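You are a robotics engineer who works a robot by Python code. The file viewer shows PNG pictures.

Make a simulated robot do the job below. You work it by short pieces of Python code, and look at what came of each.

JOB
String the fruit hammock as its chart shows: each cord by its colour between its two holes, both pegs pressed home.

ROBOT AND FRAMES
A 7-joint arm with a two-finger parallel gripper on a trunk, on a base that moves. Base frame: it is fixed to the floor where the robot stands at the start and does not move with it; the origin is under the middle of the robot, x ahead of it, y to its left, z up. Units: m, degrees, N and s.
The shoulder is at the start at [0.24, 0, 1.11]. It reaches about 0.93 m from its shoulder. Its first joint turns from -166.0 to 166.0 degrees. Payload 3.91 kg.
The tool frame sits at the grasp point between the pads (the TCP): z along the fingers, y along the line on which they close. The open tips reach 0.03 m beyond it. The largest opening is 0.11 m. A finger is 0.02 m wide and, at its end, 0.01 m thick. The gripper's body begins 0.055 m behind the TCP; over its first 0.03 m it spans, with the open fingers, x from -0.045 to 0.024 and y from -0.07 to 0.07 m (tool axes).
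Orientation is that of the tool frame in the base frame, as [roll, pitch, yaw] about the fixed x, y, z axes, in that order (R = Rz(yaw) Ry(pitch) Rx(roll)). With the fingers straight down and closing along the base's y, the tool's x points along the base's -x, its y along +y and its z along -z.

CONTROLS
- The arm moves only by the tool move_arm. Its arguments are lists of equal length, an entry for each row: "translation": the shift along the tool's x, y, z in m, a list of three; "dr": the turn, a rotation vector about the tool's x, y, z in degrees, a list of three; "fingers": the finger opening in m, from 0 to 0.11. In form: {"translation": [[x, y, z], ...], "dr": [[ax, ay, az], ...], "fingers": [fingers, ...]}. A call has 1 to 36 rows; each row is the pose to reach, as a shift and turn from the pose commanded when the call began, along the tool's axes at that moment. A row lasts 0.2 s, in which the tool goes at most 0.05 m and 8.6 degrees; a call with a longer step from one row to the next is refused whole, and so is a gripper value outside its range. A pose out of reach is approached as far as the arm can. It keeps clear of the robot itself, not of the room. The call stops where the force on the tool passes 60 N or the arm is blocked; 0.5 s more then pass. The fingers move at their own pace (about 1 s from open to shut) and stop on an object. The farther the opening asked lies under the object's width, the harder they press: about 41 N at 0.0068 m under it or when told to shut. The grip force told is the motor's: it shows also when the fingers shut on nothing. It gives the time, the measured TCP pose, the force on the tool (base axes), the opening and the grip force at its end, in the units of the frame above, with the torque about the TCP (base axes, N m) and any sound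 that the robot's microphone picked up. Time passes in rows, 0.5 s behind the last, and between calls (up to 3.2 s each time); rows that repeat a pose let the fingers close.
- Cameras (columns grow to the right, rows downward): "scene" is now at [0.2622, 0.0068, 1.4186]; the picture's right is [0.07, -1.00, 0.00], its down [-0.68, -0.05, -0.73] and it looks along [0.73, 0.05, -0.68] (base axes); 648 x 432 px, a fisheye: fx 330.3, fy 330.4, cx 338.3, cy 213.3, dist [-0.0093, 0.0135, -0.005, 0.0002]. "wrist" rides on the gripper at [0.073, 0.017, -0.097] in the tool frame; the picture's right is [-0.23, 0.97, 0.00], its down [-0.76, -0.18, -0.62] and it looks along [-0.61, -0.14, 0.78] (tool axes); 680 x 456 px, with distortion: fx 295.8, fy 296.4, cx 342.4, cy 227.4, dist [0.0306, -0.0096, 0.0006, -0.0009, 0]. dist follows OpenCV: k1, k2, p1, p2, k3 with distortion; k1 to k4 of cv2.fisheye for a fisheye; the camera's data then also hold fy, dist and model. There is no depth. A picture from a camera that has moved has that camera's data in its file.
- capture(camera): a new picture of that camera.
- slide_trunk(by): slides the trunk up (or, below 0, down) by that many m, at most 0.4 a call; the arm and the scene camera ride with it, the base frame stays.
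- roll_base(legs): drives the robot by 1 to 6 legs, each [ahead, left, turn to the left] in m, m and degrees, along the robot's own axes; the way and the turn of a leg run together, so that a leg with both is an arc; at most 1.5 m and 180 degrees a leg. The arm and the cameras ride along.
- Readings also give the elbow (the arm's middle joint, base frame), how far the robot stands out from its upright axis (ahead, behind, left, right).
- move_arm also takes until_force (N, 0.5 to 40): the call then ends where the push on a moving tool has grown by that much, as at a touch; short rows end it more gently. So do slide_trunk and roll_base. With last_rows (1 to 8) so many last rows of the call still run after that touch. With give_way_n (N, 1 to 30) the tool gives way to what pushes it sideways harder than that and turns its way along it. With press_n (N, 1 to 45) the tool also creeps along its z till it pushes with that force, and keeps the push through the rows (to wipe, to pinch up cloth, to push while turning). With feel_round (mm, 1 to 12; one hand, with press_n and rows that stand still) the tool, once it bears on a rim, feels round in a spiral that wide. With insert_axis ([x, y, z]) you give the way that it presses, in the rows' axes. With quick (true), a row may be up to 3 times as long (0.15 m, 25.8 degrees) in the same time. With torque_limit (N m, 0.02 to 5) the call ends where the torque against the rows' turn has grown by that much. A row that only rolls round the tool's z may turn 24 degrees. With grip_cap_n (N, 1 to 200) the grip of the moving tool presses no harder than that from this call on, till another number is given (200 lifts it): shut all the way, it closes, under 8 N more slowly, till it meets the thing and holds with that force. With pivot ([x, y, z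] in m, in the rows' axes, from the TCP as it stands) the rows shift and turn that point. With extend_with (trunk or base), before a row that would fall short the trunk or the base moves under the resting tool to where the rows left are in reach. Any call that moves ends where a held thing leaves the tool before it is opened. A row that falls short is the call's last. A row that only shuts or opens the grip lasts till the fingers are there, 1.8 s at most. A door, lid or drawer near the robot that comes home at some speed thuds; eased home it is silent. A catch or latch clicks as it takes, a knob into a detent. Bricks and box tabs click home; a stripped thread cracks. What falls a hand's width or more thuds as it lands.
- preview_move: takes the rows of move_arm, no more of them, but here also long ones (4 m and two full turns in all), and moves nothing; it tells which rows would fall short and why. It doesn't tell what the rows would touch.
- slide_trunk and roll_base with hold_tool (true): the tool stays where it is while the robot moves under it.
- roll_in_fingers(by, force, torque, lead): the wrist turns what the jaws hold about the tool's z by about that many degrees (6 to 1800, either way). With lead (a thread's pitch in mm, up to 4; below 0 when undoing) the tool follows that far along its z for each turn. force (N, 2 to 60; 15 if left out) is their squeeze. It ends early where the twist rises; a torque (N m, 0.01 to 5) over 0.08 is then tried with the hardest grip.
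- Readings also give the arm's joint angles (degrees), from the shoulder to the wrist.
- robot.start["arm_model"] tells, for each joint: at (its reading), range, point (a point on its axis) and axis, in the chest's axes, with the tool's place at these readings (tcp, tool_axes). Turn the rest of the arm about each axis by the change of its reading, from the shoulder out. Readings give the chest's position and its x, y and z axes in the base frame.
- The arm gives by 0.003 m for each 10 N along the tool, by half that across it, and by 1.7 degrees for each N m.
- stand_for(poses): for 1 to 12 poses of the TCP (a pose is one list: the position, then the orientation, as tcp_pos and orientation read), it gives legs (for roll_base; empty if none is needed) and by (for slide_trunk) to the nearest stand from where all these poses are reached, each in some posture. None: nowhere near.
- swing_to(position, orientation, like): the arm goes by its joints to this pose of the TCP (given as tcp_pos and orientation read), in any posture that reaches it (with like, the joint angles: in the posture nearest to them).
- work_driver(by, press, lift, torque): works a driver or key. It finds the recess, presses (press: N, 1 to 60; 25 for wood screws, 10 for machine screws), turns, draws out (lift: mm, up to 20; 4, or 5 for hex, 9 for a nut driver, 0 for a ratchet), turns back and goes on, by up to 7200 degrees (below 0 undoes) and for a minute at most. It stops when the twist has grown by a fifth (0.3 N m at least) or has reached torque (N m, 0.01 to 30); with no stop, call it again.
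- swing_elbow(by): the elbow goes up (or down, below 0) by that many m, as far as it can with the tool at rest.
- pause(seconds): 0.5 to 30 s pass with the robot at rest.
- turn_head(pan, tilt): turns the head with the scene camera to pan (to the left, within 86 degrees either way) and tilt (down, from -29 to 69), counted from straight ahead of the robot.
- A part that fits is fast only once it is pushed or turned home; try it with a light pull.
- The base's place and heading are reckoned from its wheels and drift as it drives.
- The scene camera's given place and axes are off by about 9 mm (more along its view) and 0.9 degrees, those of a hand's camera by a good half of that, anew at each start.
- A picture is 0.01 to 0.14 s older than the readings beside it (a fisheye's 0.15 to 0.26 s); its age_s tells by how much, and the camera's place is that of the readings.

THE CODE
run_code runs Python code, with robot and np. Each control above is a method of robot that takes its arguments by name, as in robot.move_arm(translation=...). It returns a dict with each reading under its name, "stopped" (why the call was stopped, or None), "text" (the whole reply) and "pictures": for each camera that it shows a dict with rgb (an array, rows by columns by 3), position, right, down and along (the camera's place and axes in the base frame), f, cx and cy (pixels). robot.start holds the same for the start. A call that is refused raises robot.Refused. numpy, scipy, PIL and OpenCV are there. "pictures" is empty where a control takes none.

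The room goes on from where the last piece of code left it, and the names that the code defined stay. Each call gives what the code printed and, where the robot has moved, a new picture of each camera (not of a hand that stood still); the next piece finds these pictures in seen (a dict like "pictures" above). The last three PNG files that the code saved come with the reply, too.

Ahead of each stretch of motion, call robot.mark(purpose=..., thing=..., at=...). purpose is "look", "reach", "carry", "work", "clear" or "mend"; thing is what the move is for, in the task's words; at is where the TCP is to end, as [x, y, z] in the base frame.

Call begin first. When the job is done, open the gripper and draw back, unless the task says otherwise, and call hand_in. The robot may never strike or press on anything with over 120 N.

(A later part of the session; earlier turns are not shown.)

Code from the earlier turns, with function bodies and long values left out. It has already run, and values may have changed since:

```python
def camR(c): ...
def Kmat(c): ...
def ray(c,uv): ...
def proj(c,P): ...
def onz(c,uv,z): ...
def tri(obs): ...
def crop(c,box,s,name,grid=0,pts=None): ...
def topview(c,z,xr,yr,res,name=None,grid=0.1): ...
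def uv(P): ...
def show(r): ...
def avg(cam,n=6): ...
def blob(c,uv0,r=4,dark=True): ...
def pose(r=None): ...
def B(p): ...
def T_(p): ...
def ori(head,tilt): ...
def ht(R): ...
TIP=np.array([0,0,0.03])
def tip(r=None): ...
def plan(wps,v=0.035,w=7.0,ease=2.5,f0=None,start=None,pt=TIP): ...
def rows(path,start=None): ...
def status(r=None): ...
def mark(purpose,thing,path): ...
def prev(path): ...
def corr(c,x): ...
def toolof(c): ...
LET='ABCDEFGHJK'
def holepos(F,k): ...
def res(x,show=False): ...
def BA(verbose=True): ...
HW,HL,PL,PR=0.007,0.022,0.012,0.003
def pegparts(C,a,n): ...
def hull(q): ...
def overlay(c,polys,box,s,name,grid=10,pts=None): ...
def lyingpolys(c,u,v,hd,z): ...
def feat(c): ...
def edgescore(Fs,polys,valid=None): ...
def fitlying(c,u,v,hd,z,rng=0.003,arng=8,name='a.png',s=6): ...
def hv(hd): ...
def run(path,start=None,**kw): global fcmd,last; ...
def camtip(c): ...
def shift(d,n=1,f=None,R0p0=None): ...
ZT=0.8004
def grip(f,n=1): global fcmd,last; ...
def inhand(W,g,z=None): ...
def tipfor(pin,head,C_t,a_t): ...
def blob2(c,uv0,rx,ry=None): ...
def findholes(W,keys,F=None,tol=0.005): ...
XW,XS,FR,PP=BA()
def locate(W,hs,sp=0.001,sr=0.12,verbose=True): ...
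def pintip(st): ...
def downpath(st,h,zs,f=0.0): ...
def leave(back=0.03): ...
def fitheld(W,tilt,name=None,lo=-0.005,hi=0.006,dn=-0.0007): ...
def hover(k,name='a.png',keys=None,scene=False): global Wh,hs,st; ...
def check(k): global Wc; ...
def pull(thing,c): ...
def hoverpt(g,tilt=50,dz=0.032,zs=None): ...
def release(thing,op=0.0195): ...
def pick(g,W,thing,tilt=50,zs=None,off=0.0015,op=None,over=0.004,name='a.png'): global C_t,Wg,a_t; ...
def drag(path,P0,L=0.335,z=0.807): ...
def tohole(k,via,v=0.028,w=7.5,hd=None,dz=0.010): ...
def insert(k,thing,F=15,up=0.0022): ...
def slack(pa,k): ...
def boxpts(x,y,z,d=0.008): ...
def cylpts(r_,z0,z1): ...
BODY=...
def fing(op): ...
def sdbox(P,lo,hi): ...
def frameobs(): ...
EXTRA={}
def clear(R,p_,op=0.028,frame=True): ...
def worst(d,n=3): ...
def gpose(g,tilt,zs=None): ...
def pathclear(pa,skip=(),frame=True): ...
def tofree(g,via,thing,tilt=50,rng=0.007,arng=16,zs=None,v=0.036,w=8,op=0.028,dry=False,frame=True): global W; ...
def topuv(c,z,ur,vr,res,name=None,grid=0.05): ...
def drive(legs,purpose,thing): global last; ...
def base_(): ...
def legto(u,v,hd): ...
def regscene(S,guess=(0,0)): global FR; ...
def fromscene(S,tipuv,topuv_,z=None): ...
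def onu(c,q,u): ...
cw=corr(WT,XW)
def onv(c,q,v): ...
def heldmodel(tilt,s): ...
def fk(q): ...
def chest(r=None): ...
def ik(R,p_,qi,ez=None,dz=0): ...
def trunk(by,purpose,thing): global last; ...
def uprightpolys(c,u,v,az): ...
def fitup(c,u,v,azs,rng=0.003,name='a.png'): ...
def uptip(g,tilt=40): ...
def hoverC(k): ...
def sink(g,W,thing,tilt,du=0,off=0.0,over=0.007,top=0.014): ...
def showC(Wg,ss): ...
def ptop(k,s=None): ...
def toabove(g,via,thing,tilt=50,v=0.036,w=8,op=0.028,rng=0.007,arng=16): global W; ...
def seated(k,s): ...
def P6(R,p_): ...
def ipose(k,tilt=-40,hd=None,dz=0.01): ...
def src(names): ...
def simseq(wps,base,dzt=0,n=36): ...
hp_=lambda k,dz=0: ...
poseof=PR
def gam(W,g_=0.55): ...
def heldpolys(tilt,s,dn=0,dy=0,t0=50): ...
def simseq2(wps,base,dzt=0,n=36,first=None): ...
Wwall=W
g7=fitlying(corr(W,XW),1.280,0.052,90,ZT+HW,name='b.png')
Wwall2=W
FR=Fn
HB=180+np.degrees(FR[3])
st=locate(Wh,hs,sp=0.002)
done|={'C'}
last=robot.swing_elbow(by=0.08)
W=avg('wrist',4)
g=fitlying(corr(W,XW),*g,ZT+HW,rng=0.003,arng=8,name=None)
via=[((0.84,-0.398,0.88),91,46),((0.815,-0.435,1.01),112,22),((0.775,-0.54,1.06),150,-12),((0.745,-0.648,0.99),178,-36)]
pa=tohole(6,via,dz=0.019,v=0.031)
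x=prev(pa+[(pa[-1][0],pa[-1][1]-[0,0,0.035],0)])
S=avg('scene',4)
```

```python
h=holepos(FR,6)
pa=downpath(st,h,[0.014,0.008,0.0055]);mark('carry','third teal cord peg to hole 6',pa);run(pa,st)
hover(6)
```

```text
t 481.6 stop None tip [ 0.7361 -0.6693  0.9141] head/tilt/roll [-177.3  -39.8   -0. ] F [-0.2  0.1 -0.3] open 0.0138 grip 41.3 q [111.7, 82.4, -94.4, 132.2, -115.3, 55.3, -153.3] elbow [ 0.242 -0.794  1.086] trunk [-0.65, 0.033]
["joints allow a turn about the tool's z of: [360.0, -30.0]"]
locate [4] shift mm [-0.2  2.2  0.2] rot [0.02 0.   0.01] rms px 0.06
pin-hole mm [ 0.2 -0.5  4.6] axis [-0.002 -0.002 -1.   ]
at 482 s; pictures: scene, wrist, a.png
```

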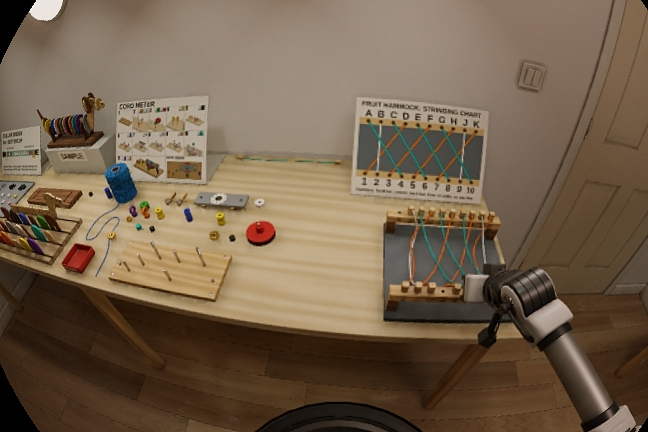

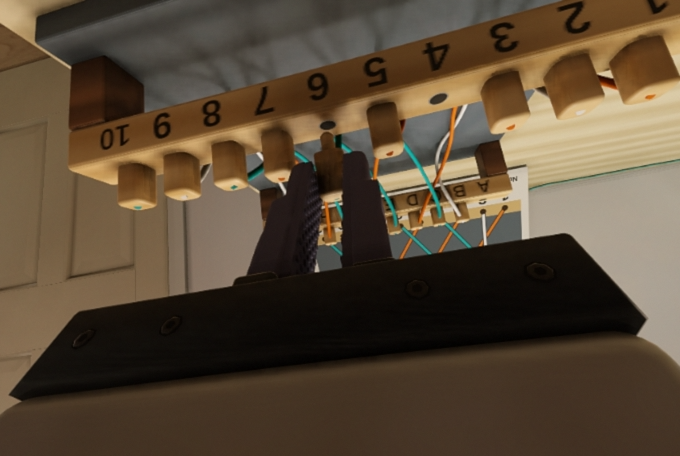

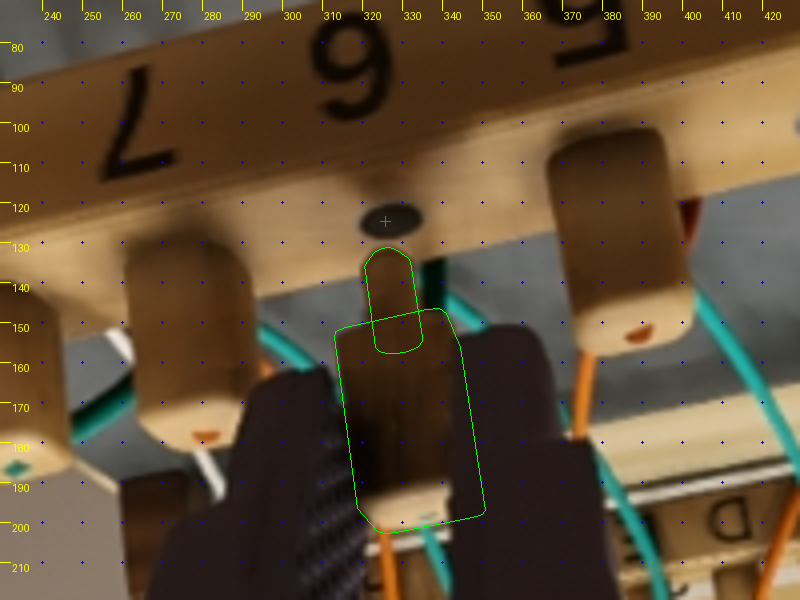

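```python
q6=np.array([327.2,124.5])
for hh in ({6:q6},{4:hs[4],6:q6},{4:hs[4]}):
    s_=locate(Wh,hh,sp=0.001);print(((pintip(s_)-h)*1e3).round(1))
print(((pintip(toolof(Wh))-h)*1e3).round(1),((pintip(pose())-h)*1e3).round(1))
```

```text
locate [6] shift mm [ 0.2  1.4 -0. ] rot [ 0.01 -0.    0.01] rms px 0.05
[ 0.6 -1.3  4.4]
locate [4, 6] shift mm [-1.5  1.7  1. ] rot [0.03 0.01 0.02] rms px 0.16
[-1.1 -1.   5.4]
locate [4] shift mm [-0.2  2.2  0.2] rot [0.02 0.   0.01] rms px 0.06
[ 0.2 -0.5  4.6]
[ 0.4 -2.7  4.4] [-0.1 -3.   6.6]
at 482 s; pictures: none, as the robot has not moved
```

```python
s_=locate(Wh,{6:q6},sp=0.001);st=(s_[0],s_[1]+B([-0.0009,0.0001,0.0004]));print(((pintip(st)-h)*1e3).round(1))
ok=insert(6,'third teal cord peg into hole 6',up=0.0032);print(ok)
```

```text
locate [6] shift mm [ 0.2  1.4 -0. ] rot [ 0.01 -0.    0.01] rms px 0.05
[-0.3 -1.2  4.8]
t 484.6 stop None tip [ 0.739  -0.6668  0.8948] head/tilt/roll [-177.3  -39.7   -0. ] F [-0.2 -0.4 -6. ] open 0.0137 grip 40.8 q [111.4, 81.3, -96.9, 131.6, -118.0, 54.2, -152.9] elbow [ 0.249 -0.792  1.079] trunk [-0.653, 0.03]
["joints allow a turn about the tool's z of: [360.0, -40.0]", 'a touch in row 9; it went on from row 13', 'heard: snap']
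locate [4] shift mm [-0.6  1.2 -0.5] rot [0.   0.01 0.01] rms px 0.05
pin-hole mm [  1.5   0.3 -13.3]
True
at 485 s; pictures: scene, wrist, a.png
```

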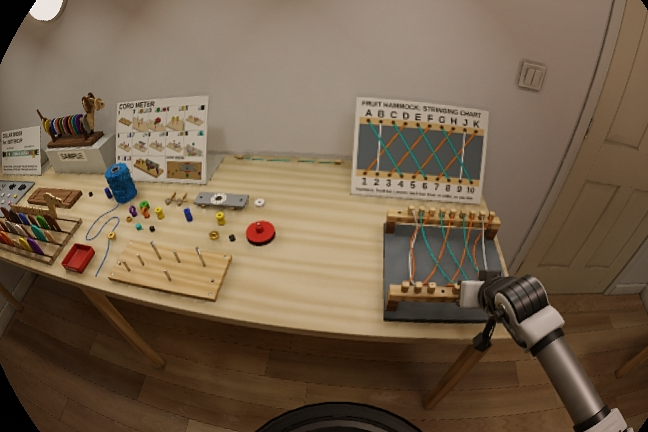

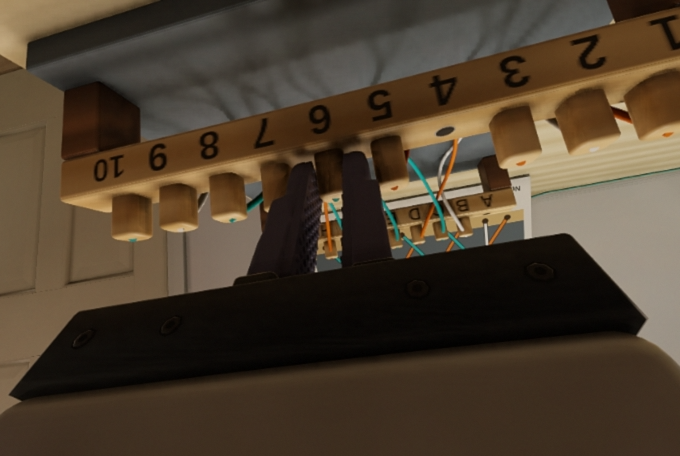

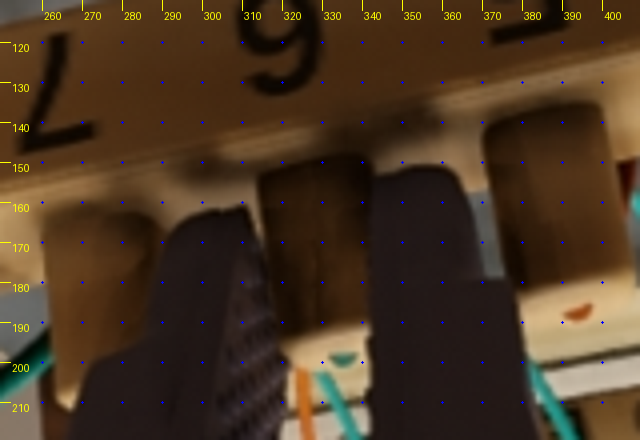

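```python
done|={6}
R_,p_=poseof((0.8034,-0.3296,1.1109),125.6,2.0)
c_=dict(cw);c_['position']=p_+R_@cw['position']
for k_ in ('right','down','along'): c_[k_]=R_@cw[k_]
print('feet',uv(onz(c_,[(160,40),(65,8),(75,272)],0.01)).round(2))
for Wx in (Wwall,Wwall2): print(T_(corr(Wx,XW)['position']).round(3))
topuv(corr(Wwall2,XW),ZT,(1.22,1.36),(-0.08,0.15),0.0003,'a.png',grid=0.02)
def umax(R,p_,op):
    P=uv(np.r_[BODY,fing(op)]@R.T+p_);e=P[:,0]-(1.3055-0.04*(P[:,1]-0.05));return e[:len(BODY)].max().round(4),e[len(BODY):].max().round(4)
for hd_ in (82,78,74):
    for du in (-0.02,-0.024,-0.028):
        op=2*(-du+0.014);print(hd_,du,round(op,3),umax(*gpose((g7[0]+du,g7[1],hd_),50),op))
s7=[((1.12,-0.15,0.97),95,30),((1.257,0.05,0.90),78,48),((1.257,0.052,0.80),78,50),((1.24,-0.03,0.97),80,42),((1.19,-0.15,1.08),88,30),((1.08,-0.2,1.11),110,14)]
for base in [(0.30,-0.27),(0.315,-0.27),(0.325,-0.30),(0.325,-0.33)]: o=simseq2(s7,base)
```

```text
feet [[ 0.22 -0.62  0.01]
 [-0.07 -0.64  0.01]
 [-0.18 -2.03  0.01]]
[ 1.184 -0.021  1.056]
[ 1.196 -0.015  0.975]
82 -0.02 0.068 (np.float64(0.006), np.float64(0.0041))
82 -0.024 0.076 (np.float64(0.002), np.float64(0.0041))
82 -0.028 0.084 (np.float64(-0.002), np.float64(0.004))
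78 -0.02 0.068 (np.float64(0.0017), np.float64(0.0026))
78 -0.024 0.076 (np.float64(-0.0023), np.float64(0.0025))
78 -0.028 0.084 (np.float64(-0.0063), np.float64(0.0024))
74 -0.02 0.068 (np.float64(-0.0028), np.float64(0.0009))
74 -0.024 0.076 (np.float64(-0.0068), np.float64(0.0007))
74 -0.028 0.084 (np.float64(-0.0108), np.float64(0.0005))
(0.3, -0.27) 0 every row is in reach
(0.315, -0.27) 0 every row is in reach
(0.325, -0.3) 0 every row is in reach
(0.325, -0.33) 0 every row is in reach
at 485 s; pictures: scene, wrist, a.png
```

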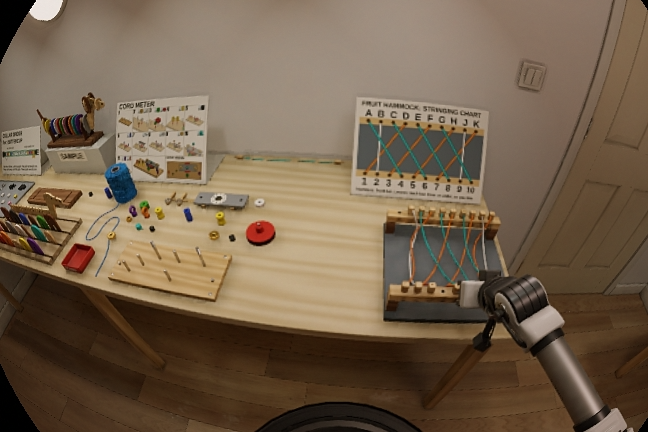

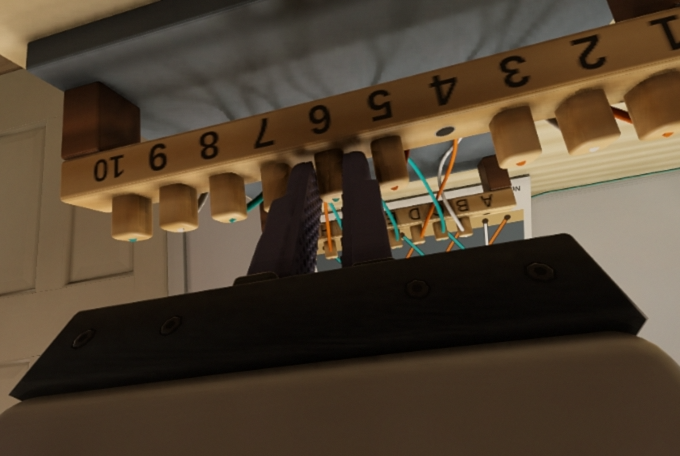

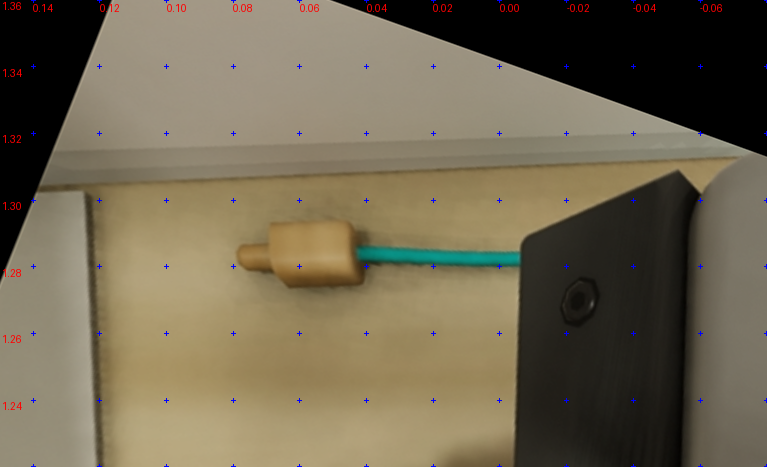

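```python
release('third teal cord peg in hole 6',0.0175)
b,hd0=base_();d=np.array([0.315-b[0],-0.28-b[1],0])
up=tip()+[-0.006,0,0.035]
pa=plan([(up,HB,-39,0.0175),((0.77,-0.565,0.99),162,-15,0.035),((0.88,-0.34,0.97),108,25,0.06),(np.array([1.228,0.035,0.905])-d,77,48,0.076)],v=0.038,w=8)
pathclear(pa[3:]);x=prev(pa);assert x['text']=='every row is in reach'
mark('reach','fourth teal cord, left peg',pa);run(pa)
drive([legto(0.315,-0.28,hd0)],'reach','fourth teal cord, left peg')
S=avg('scene',6);W=avg('wrist',4)
topuv(corr(W,XW),ZT+0.007,(1.12,1.36),(-0.12,0.16),0.0003,'b.png',grid=0.02)
```

```text
t 486.2 stop None tip [ 0.7391 -0.6668  0.8948] head/tilt/roll [-177.4  -39.6   -0.1] F [ 0.6 -0.1  0.4] open 0.0177 grip 0.1 q [111.3, 81.4, -96.9, 131.5, -118.0, 54.2, -152.8] elbow [ 0.246 -0.795  1.081] trunk [-0.653, 0.03]
['mean force: [0.11, -0.58, 0.04]', "joints allow a turn about the tool's z of: [360.0, -40.0]"]
clear [('knob', 0.053), ('peg5', 0.076), ('peg6', 0.076), ('peg3', 0.077)]
23 every row is in reach
t 491.4 stop None tip [ 0.99   -0.14    0.9083] head/tilt/roll [77.2 48.1 -0. ] F [-0.9  0.3  0.9] open 0.0785 grip 0.1 q [24.0, 80.4, -86.6, 63.7, -67.6, 50.9, -46.2] elbow [ 0.663 -0.534  1.082] trunk [-0.653, 0.03]
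["joints allow a turn about the tool's z of: [260.0, -120.0]"]
t 493.9 stop None tip [1.2131 0.0445 0.9075] head/tilt/roll [77.7 48.2  0.3] F [-0.3 -0.  -0.6] open 0.0758 grip 0.1 q [24.2, 80.3, -86.7, 64.0, -67.8, 50.6, -46.3] elbow [ 0.893 -0.351  1.08 ] trunk [-0.653, 0.03]
base [ 0.3069 -0.2765  0.    ] 20.9
at 494 s; pictures: scene, wrist, b.png
```

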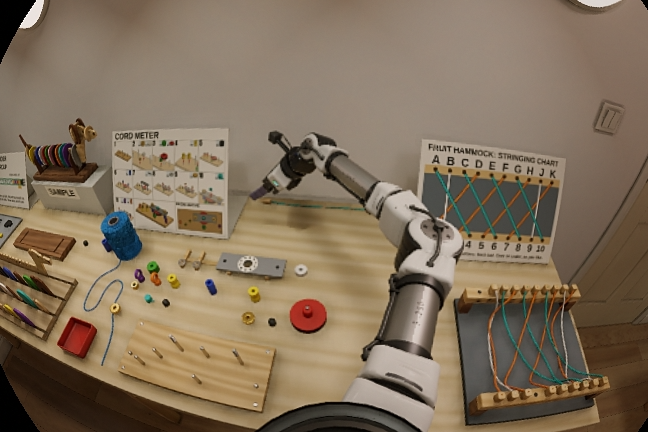

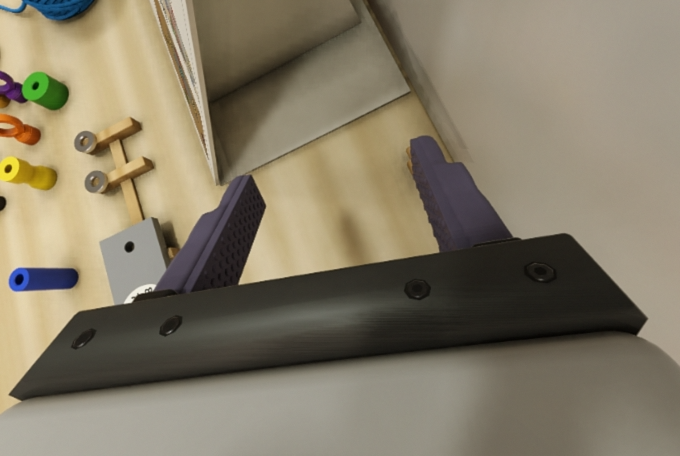

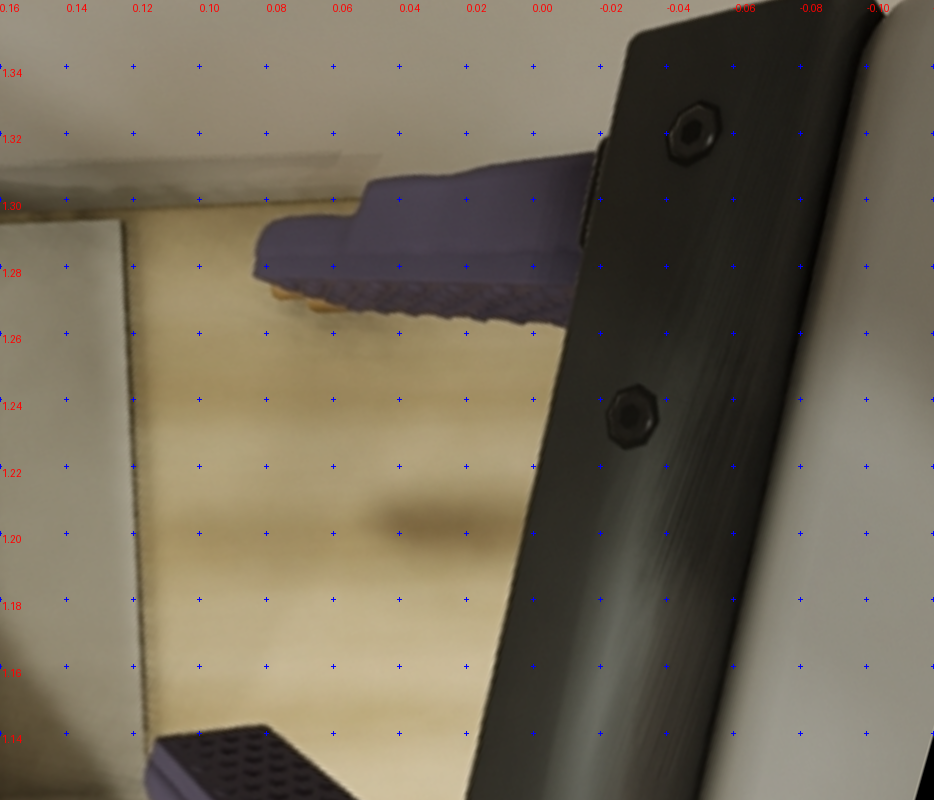

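```python
g=(1.2755,0.055,92);EXTRA['wall']=((1.309,-1,0.5),(1.5,1,2))
pa=plan([((1.246,0.052,0.838),77,50,0.076)],v=0.02)
pathclear(pa);x=prev(pa+plan([((1.252,0.056,0.80),77,50,0.076)],start=pa[-1][:2]));assert x['text']=='every row is in reach'
mark('reach','fourth teal cord, left peg',pa);run(pa)
W=avg('wrist',4);g=fitlying(corr(W,XW),*g,ZT+HW,rng=0.006,arng=16)
topuv(corr(W,XW),ZT,(1.18,1.34),(-0.08,0.14),0.00025,'b.png',grid=0.02)
```

```text
clear [('wall', 0.012), ('table', 0.058), ('meterchart', 0.058), ('plate', 0.101)]
11 every row is in reach
t 495.8 stop None tip [1.2463 0.0531 0.839 ] head/tilt/roll [76.8 49.6 -0. ] F [ 0.2  0.3 -0.4] open 0.0758 grip 0.1 q [15.7, 73.8, -83.2, 46.1, -64.8, 50.8, -59.8] elbow [ 0.891 -0.296  1.04 ] trunk [-0.653, 0.03]
["joints allow a turn about the tool's z of: [260.0, -110.0]"]
peg [ 1.2744  0.0572 92.4212] score 0.964
at 496 s; pictures: scene, wrist, a.png, b.png
```

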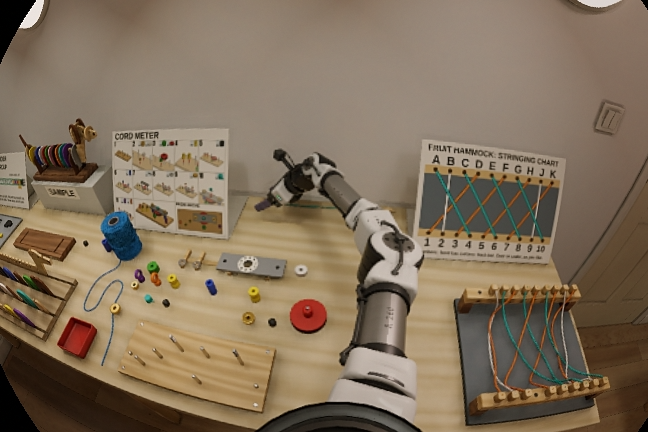

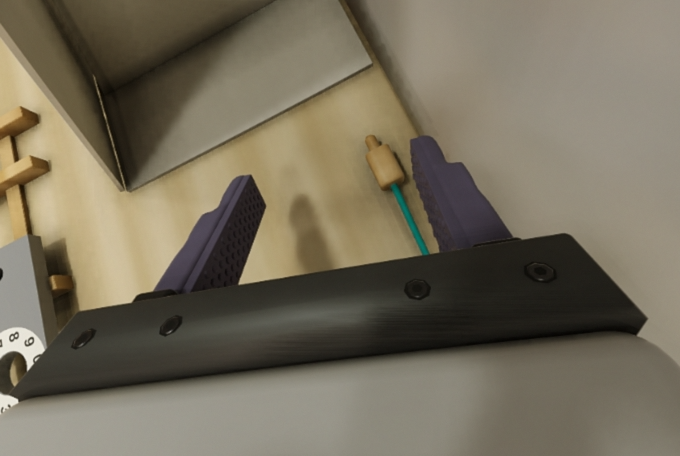

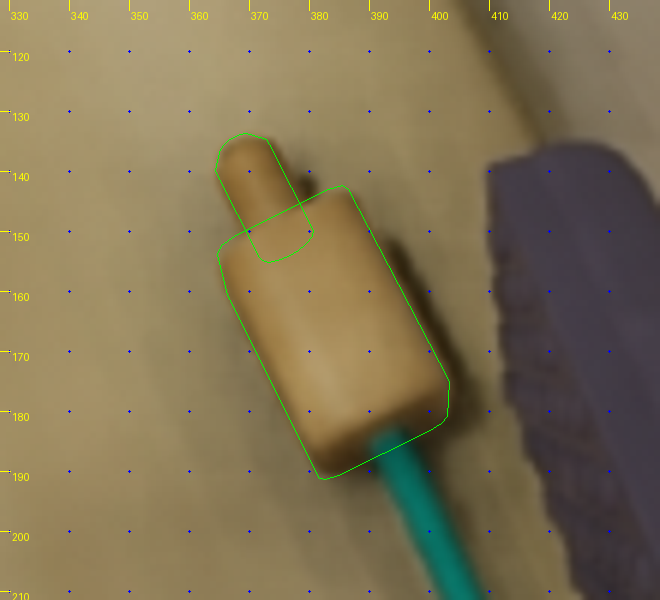

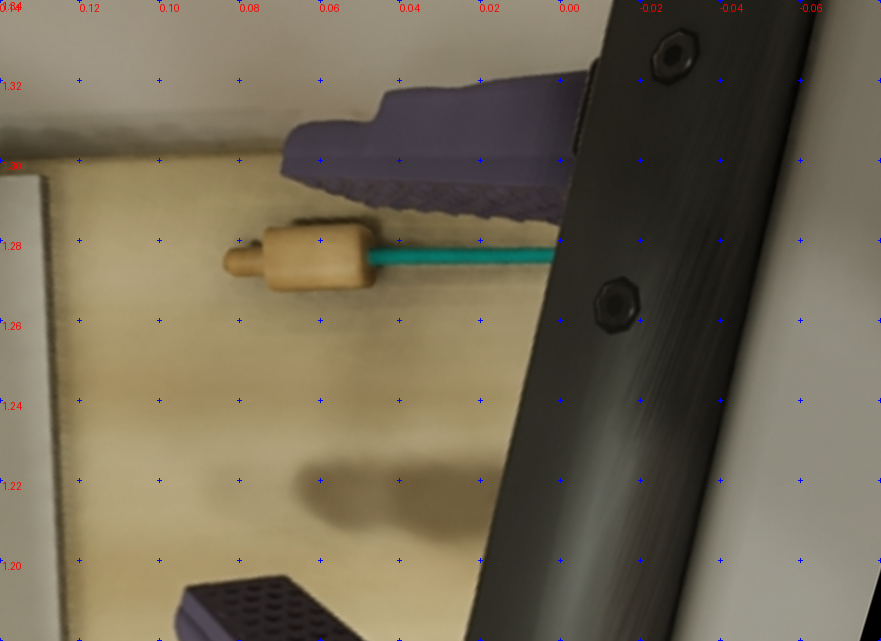

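```python
y_=np.array([np.sin(np.radians(77)),-np.cos(np.radians(77))])
gg=np.array(g[:2])-0.0237*y_+0.001*hv(77)[:2];print(gg)
e=sink((gg[0],gg[1],77),W,'fourth teal cord, left peg',50,du=0,off=0.0,over=0.007,top=0.018)
W2=avg('wrist',4);crop(W2,(300,90,480,230),5,'a.png',grid=10);print(camtip(W2))
```

```text
[1.2516 0.0635]
t 498.6 stop stopped in row 12: the force on the tool changed by as much as was asked; the commanded pose now lies on the row's line, as far along as the tool got tip [1.2525 0.0634 0.808 ] head/tilt/roll [76.9 50.2 -0.3] F [-0.2 -0.8  1.3] open 0.0758 grip 0.0 q [10.6, 71.4, -80.8, 37.2, -63.0, 51.1, -66.2] elbow [ 0.889 -0.265  1.028] trunk [-0.653, 0.03]
["joints allow a turn about the tool's z of: [250.0, -100.0]", "stopped in row 12: the force on the tool changed by as much as was asked; the commanded pose now lies on the row's line, as far along as the tool got"]
above table -0.0001
[1.2518 0.0619 0.8072]
at 499 s; pictures: scene, wrist, a.png
```

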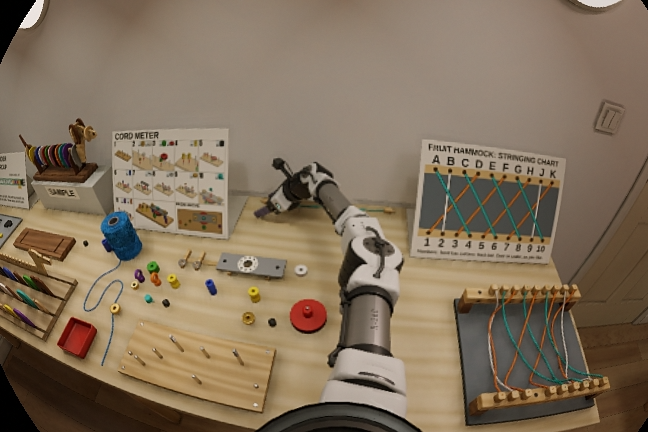

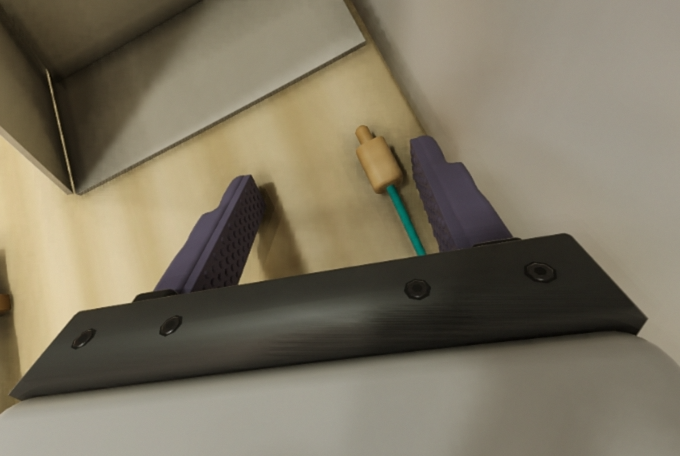

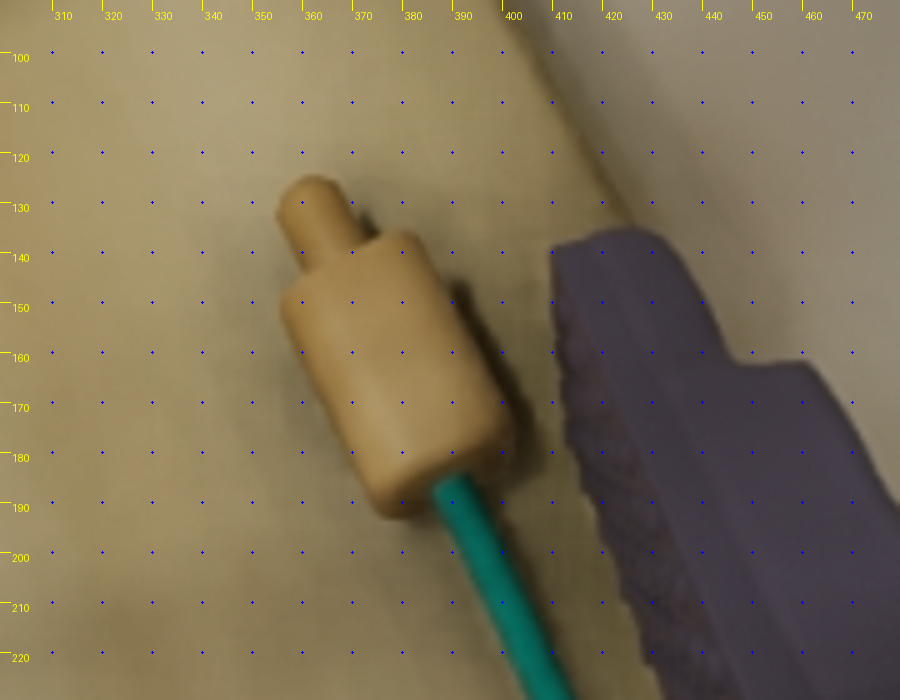

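```python
robot.mark(purpose='reach',thing='fourth teal cord, left peg',at=last['tcp_pos'])
grip(0.0)
if last['grasp_force']<30: grip(0.0)
Wg=avg('wrist',4);C_t,a_t=fitheld(Wg,ht(pose()[0])[1],'a.png')
S=avg('scene',8);Fn=regscene(S)
crop(S,(440,270,630,432),5,'b.png',grid=20,pts=proj(corr(S,XS),[B(holepos(Fn,k)) for k in list(range(1,11))+list(LET)]))
```

```text
t 499.8 stop None tip [1.253  0.0635 0.8082] head/tilt/roll [77.1 50.2 -0.1] F [ 0.1 -0.7  0.6] open 0.0139 grip 40.8 q [10.2, 71.4, -80.6, 36.5, -62.8, 51.5, -66.8] elbow [ 0.892 -0.261  1.033] trunk [-0.653, 0.03]
['mean force: [0.29, -0.27, 0.07]', "joints allow a turn about the tool's z of: [250.0, -100.0]"]
held offset mm -4.8 score 0.231
[4, 'A'] rms 0.05 change [-0.0031  0.0019] 0.4522686181223507
at 500 s; pictures: scene, wrist, a.png, b.png
```

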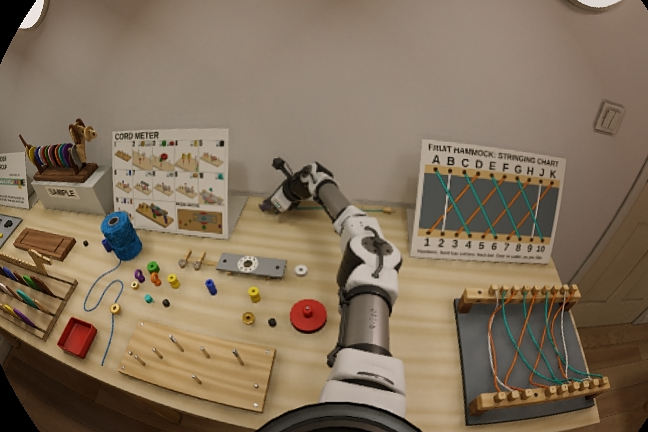

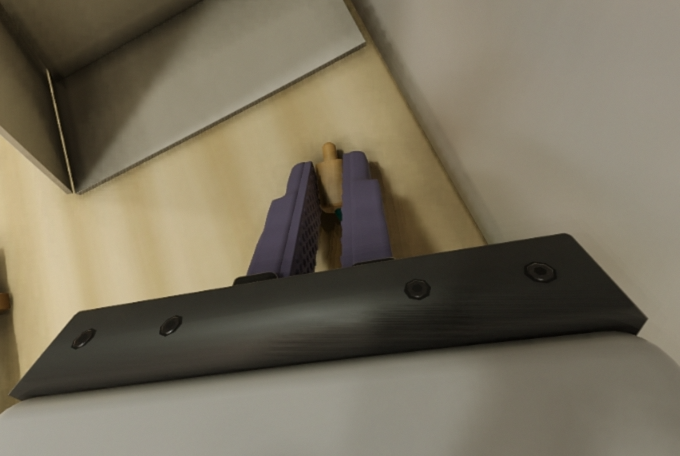

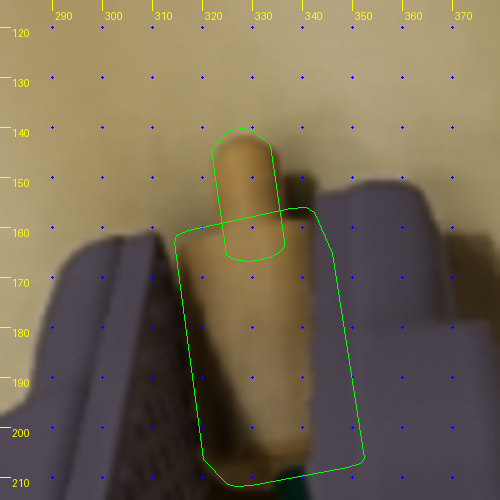

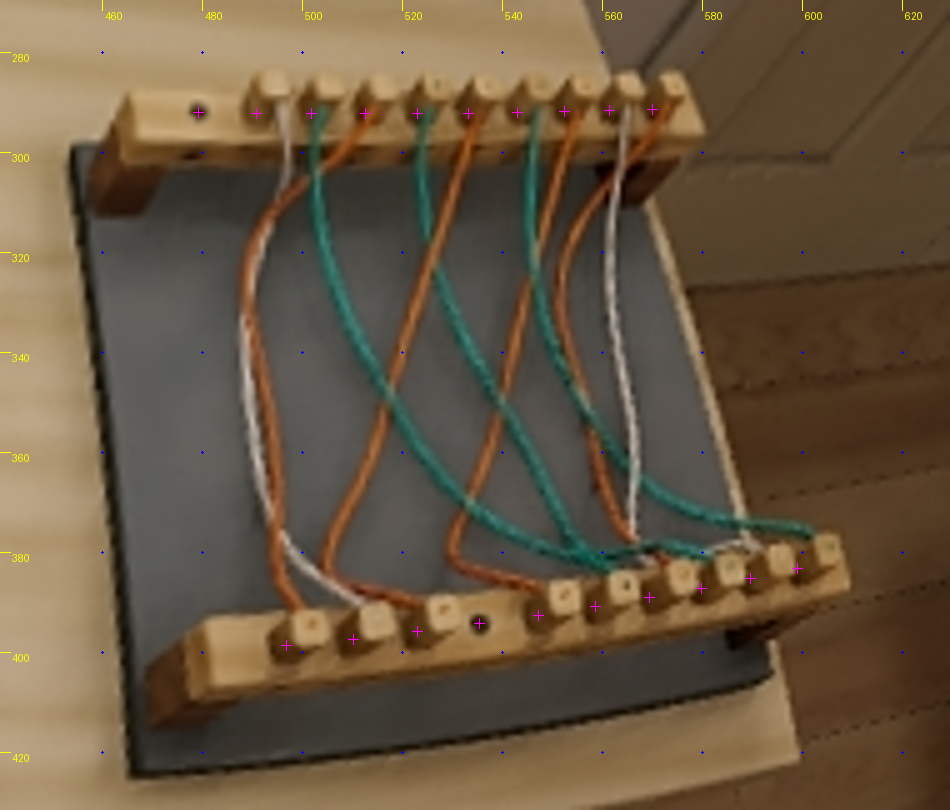

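```python
FR=Fn;HB=180+np.degrees(FR[3]);HC=HB-180
robot.mark(purpose='mend',thing='fourth teal cord, left peg',at=last['tcp_pos'])
grip(0.021)
W=avg('wrist',4);g=fitlying(corr(W,XW),1.251,0.057,78,ZT+HW,rng=0.003,arng=8);print(camtip(W))
```

```text
t 500.6 stop None tip [1.253  0.0634 0.8082] head/tilt/roll [77.1 50.2 -0.1] F [ 0.8 -0.9  0.1] open 0.0208 grip 0.0 q [10.2, 71.4, -80.6, 36.5, -62.8, 51.5, -66.8] elbow [ 0.892 -0.261  1.033] trunk [-0.653, 0.03]
['mean force: [0.24, -0.13, 0.04]', "joints allow a turn about the tool's z of: [250.0, -100.0]"]
peg [ 1.2509  0.0563 76.6717] score 0.967
[1.2522 0.062  0.8073]
at 501 s; pictures: scene, wrist, a.png
```

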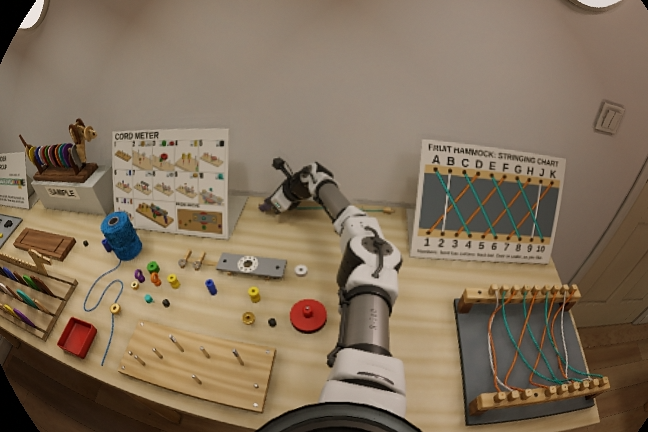

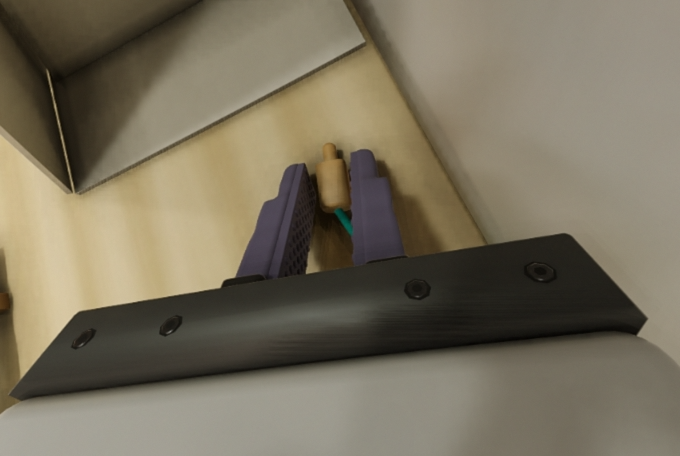

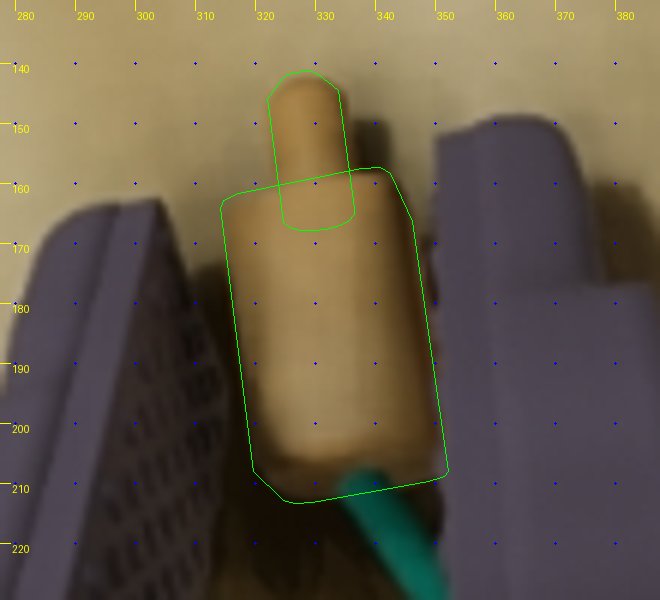

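```python
dd=-0.0055*hv(77)
pa=shift([dd[0],dd[1],0],2);pa.append(pa[-1]);pa.append((pa[-1][0],pa[-1][1],0.0))
mark('mend','fourth teal cord, left peg',pa);run(pa)
if last['grasp_force']<30: grip(0.0)
Wg=avg('wrist',4);C_t,a_t=fitheld(Wg,ht(pose()[0])[1],'a.png');print(camtip(Wg))
```

```text
t 502.1 stop None tip [1.2524 0.0585 0.8082] head/tilt/roll [77.  50.3 -0.1] F [-0.4  0.5  0. ] open 0.0135 grip 40.4 q [11.1, 71.3, -80.7, 37.4, -62.9, 51.5, -66.8] elbow [ 0.888 -0.27   1.026] trunk [-0.653, 0.03]
['mean force: [-0.19, 0.34, 0.69]', "joints allow a turn about the tool's z of: [250.0, -100.0]"]
held offset mm -0.2 score 0.347
[1.2523 0.0575 0.8065]
at 502 s; pictures: scene, wrist, a.png
```

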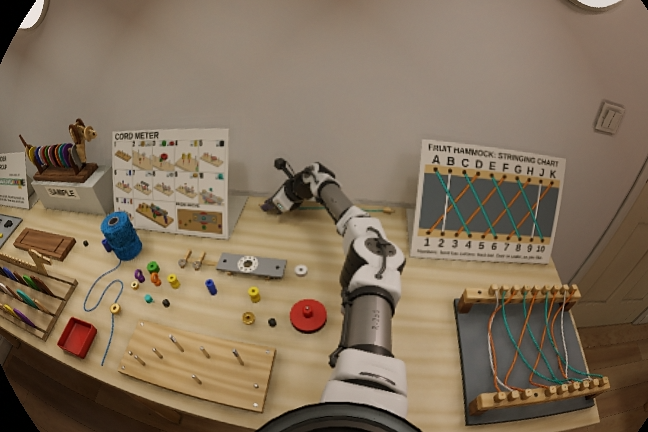

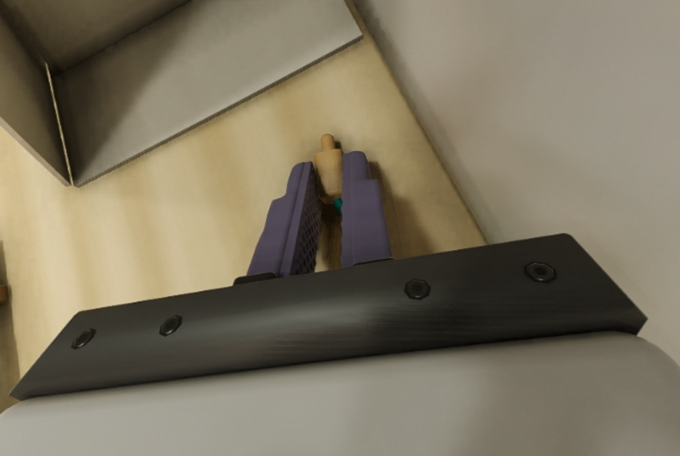

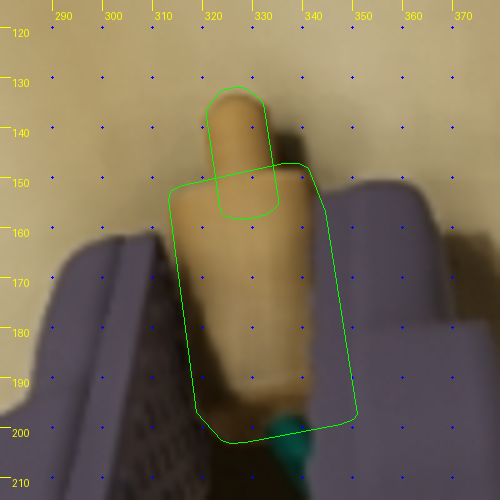

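```python
C_t,a_t=heldmodel(50.2,-0.0006)
b,hd0=base_();d=np.array([0.08-b[0],-0.455-b[1],0])
pa=plan([((1.243,0.046,0.87),77,48,0),((1.225,-0.02,0.985),80,42,0),((1.18,-0.115,1.07),92,28,0),((1.11,-0.15,1.10),108,14,0),((1.025,-0.13,1.112),124,2,0)],v=0.03)
pathclear(pa);x=prev(pa)
pd=[(pa[-1][0],pa[-1][1]+B(d)*s_,0) for s_ in np.linspace(0,1,8)]
R1,p1=pd[-1][:2]
tp,tl=tipfor(holepos(FR,'A')+[0,0,0.019],HB,C_t,a_t)
viaA=[((0.772,-0.37,1.122),142,-10),((0.83,-0.475,1.118),162,-25),((0.94,-0.51,1.0),HB,None)]
pc=plan([(p_,h_,tl if t__ is None else t__,0) for p_,h_,t__ in viaA]+[(tp+[0,0,0.014],HB,tl,0),(tp,HB,tl,0)],v=0.028,w=7.5,start=(R1,p1))
al=pa+pd+pc;print(np.c_[drag(al,(1.283,-0.295)),[T_(p_+R_@TIP) for R_,p_,f in al[1:]]].round(3)[::2])
```

```text
clear [('wall', 0.01), ('table', 0.034), ('meterchart', 0.059), ('plate', 0.101)]
20 every row is in reach
[[ 1.281 -0.276  1.249  0.055  0.831]
 [ 1.281 -0.276  1.241  0.041  0.886]
 [ 1.281 -0.276  1.234  0.014  0.938]
 [ 1.281 -0.276  1.225 -0.02   0.985]
 [ 1.281 -0.276  1.211 -0.061  1.026]
 [ 1.281 -0.276  1.188 -0.105  1.062]
 [ 1.275 -0.27   1.148 -0.139  1.088]
 [ 1.232 -0.236  1.099 -0.15   1.102]
 [ 1.172 -0.203  1.046 -0.139  1.111]
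 [ 1.149 -0.191  1.025 -0.13   1.112]
 [ 1.128 -0.185  0.993 -0.156  1.112]
 [ 1.065 -0.185  0.928 -0.207  1.112]
 [ 0.992 -0.207  0.863 -0.258  1.112]
 [ 0.919 -0.242  0.798 -0.309  1.112]
 [ 0.897 -0.255  0.786 -0.323  1.116]
 [ 0.856 -0.287  0.772 -0.365  1.122]
 [ 0.837 -0.313  0.786 -0.418  1.121]
 [ 0.829 -0.343  0.818 -0.464  1.119]
 [ 0.829 -0.35   0.861 -0.49   1.101]
 [ 0.829 -0.35   0.897 -0.502  1.062]
 [ 0.829 -0.35   0.929 -0.509  1.018]
 [ 0.829 -0.35   0.956 -0.511  0.972]
 [ 0.829 -0.35   0.966 -0.511  0.931]]
at 502 s; pictures: scene, wrist
```

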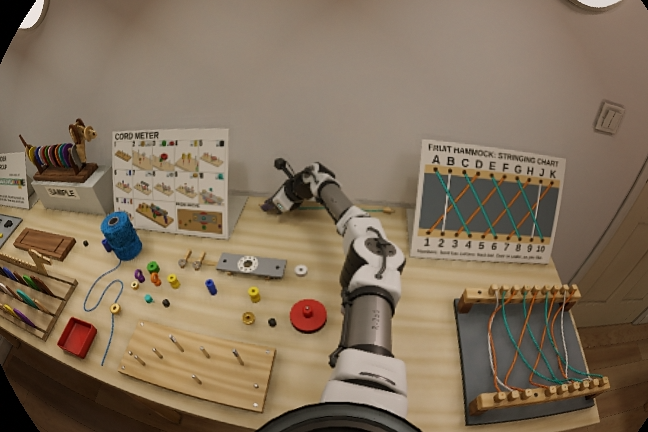

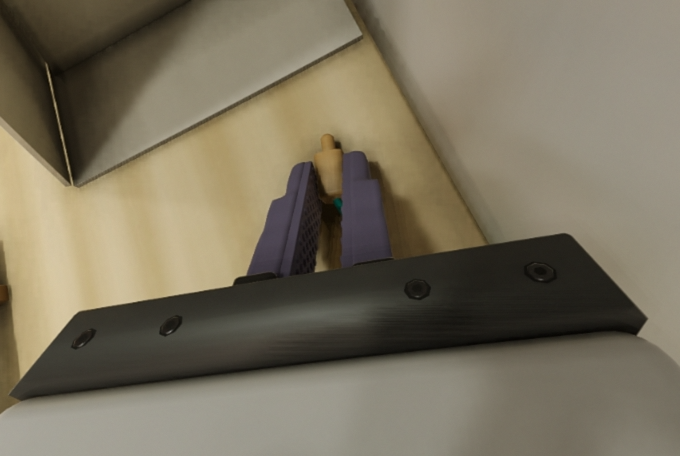

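```python
pa=plan([((1.243,0.046,0.87),77,48,0),((1.225,-0.02,0.985),80,42,0),((1.18,-0.12,1.07),92,28,0),((1.11,-0.165,1.10),108,14,0),((1.02,-0.158,1.112),124,2,0)],v=0.03)
pathclear(pa);x=prev(pa);assert x['text']=='every row is in reach'
mark('carry','fourth teal cord peg to hole A',pa);run(pa)
drive([legto(0.08,-0.455,20.2)],'carry','fourth teal cord peg to hole A')
S=avg('scene',8);Fn=regscene(S)
crop(S,(230,90,540,340),4,'b.png',grid=20,pts=proj(corr(S,XS),[B(holepos(Fn,k)) for k in list(range(1,11))+list(LET)]))
```

```text
clear [('wall', 0.01), ('table', 0.034), ('meterchart', 0.059), ('plate', 0.101)]
20 every row is in reach
t 506.5 stop None tip [ 1.0186 -0.1561  1.1118] head/tilt/roll [123.9   2.1  -0.3] F [0.9 0.8 1.1] open 0.0135 grip 41.4 q [45.1, 112.2, -78.1, 96.7, -64.3, 97.7, -63.8] elbow [ 0.819 -0.451  1.277] trunk [-0.653, 0.03]
["joints allow a turn about the tool's z of: [240.0, -110.0]"]
t 508.9 stop None tip [ 0.7961 -0.3311  1.1125] head/tilt/roll [123.2   1.9  -0. ] F [0.1 0.6 0.1] open 0.0135 grip 41.5 q [45.3, 112.2, -78.0, 97.1, -64.5, 97.4, -63.7] elbow [ 0.593 -0.628  1.28 ] trunk [-0.652, 0.03]
base [ 0.0828 -0.4446  0.    ] 20.2
[4, 'A'] rms 0.13 change [0.0002 0.0037] 0.12449395704663131
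at 509 s; pictures: scene, wrist, b.png
```

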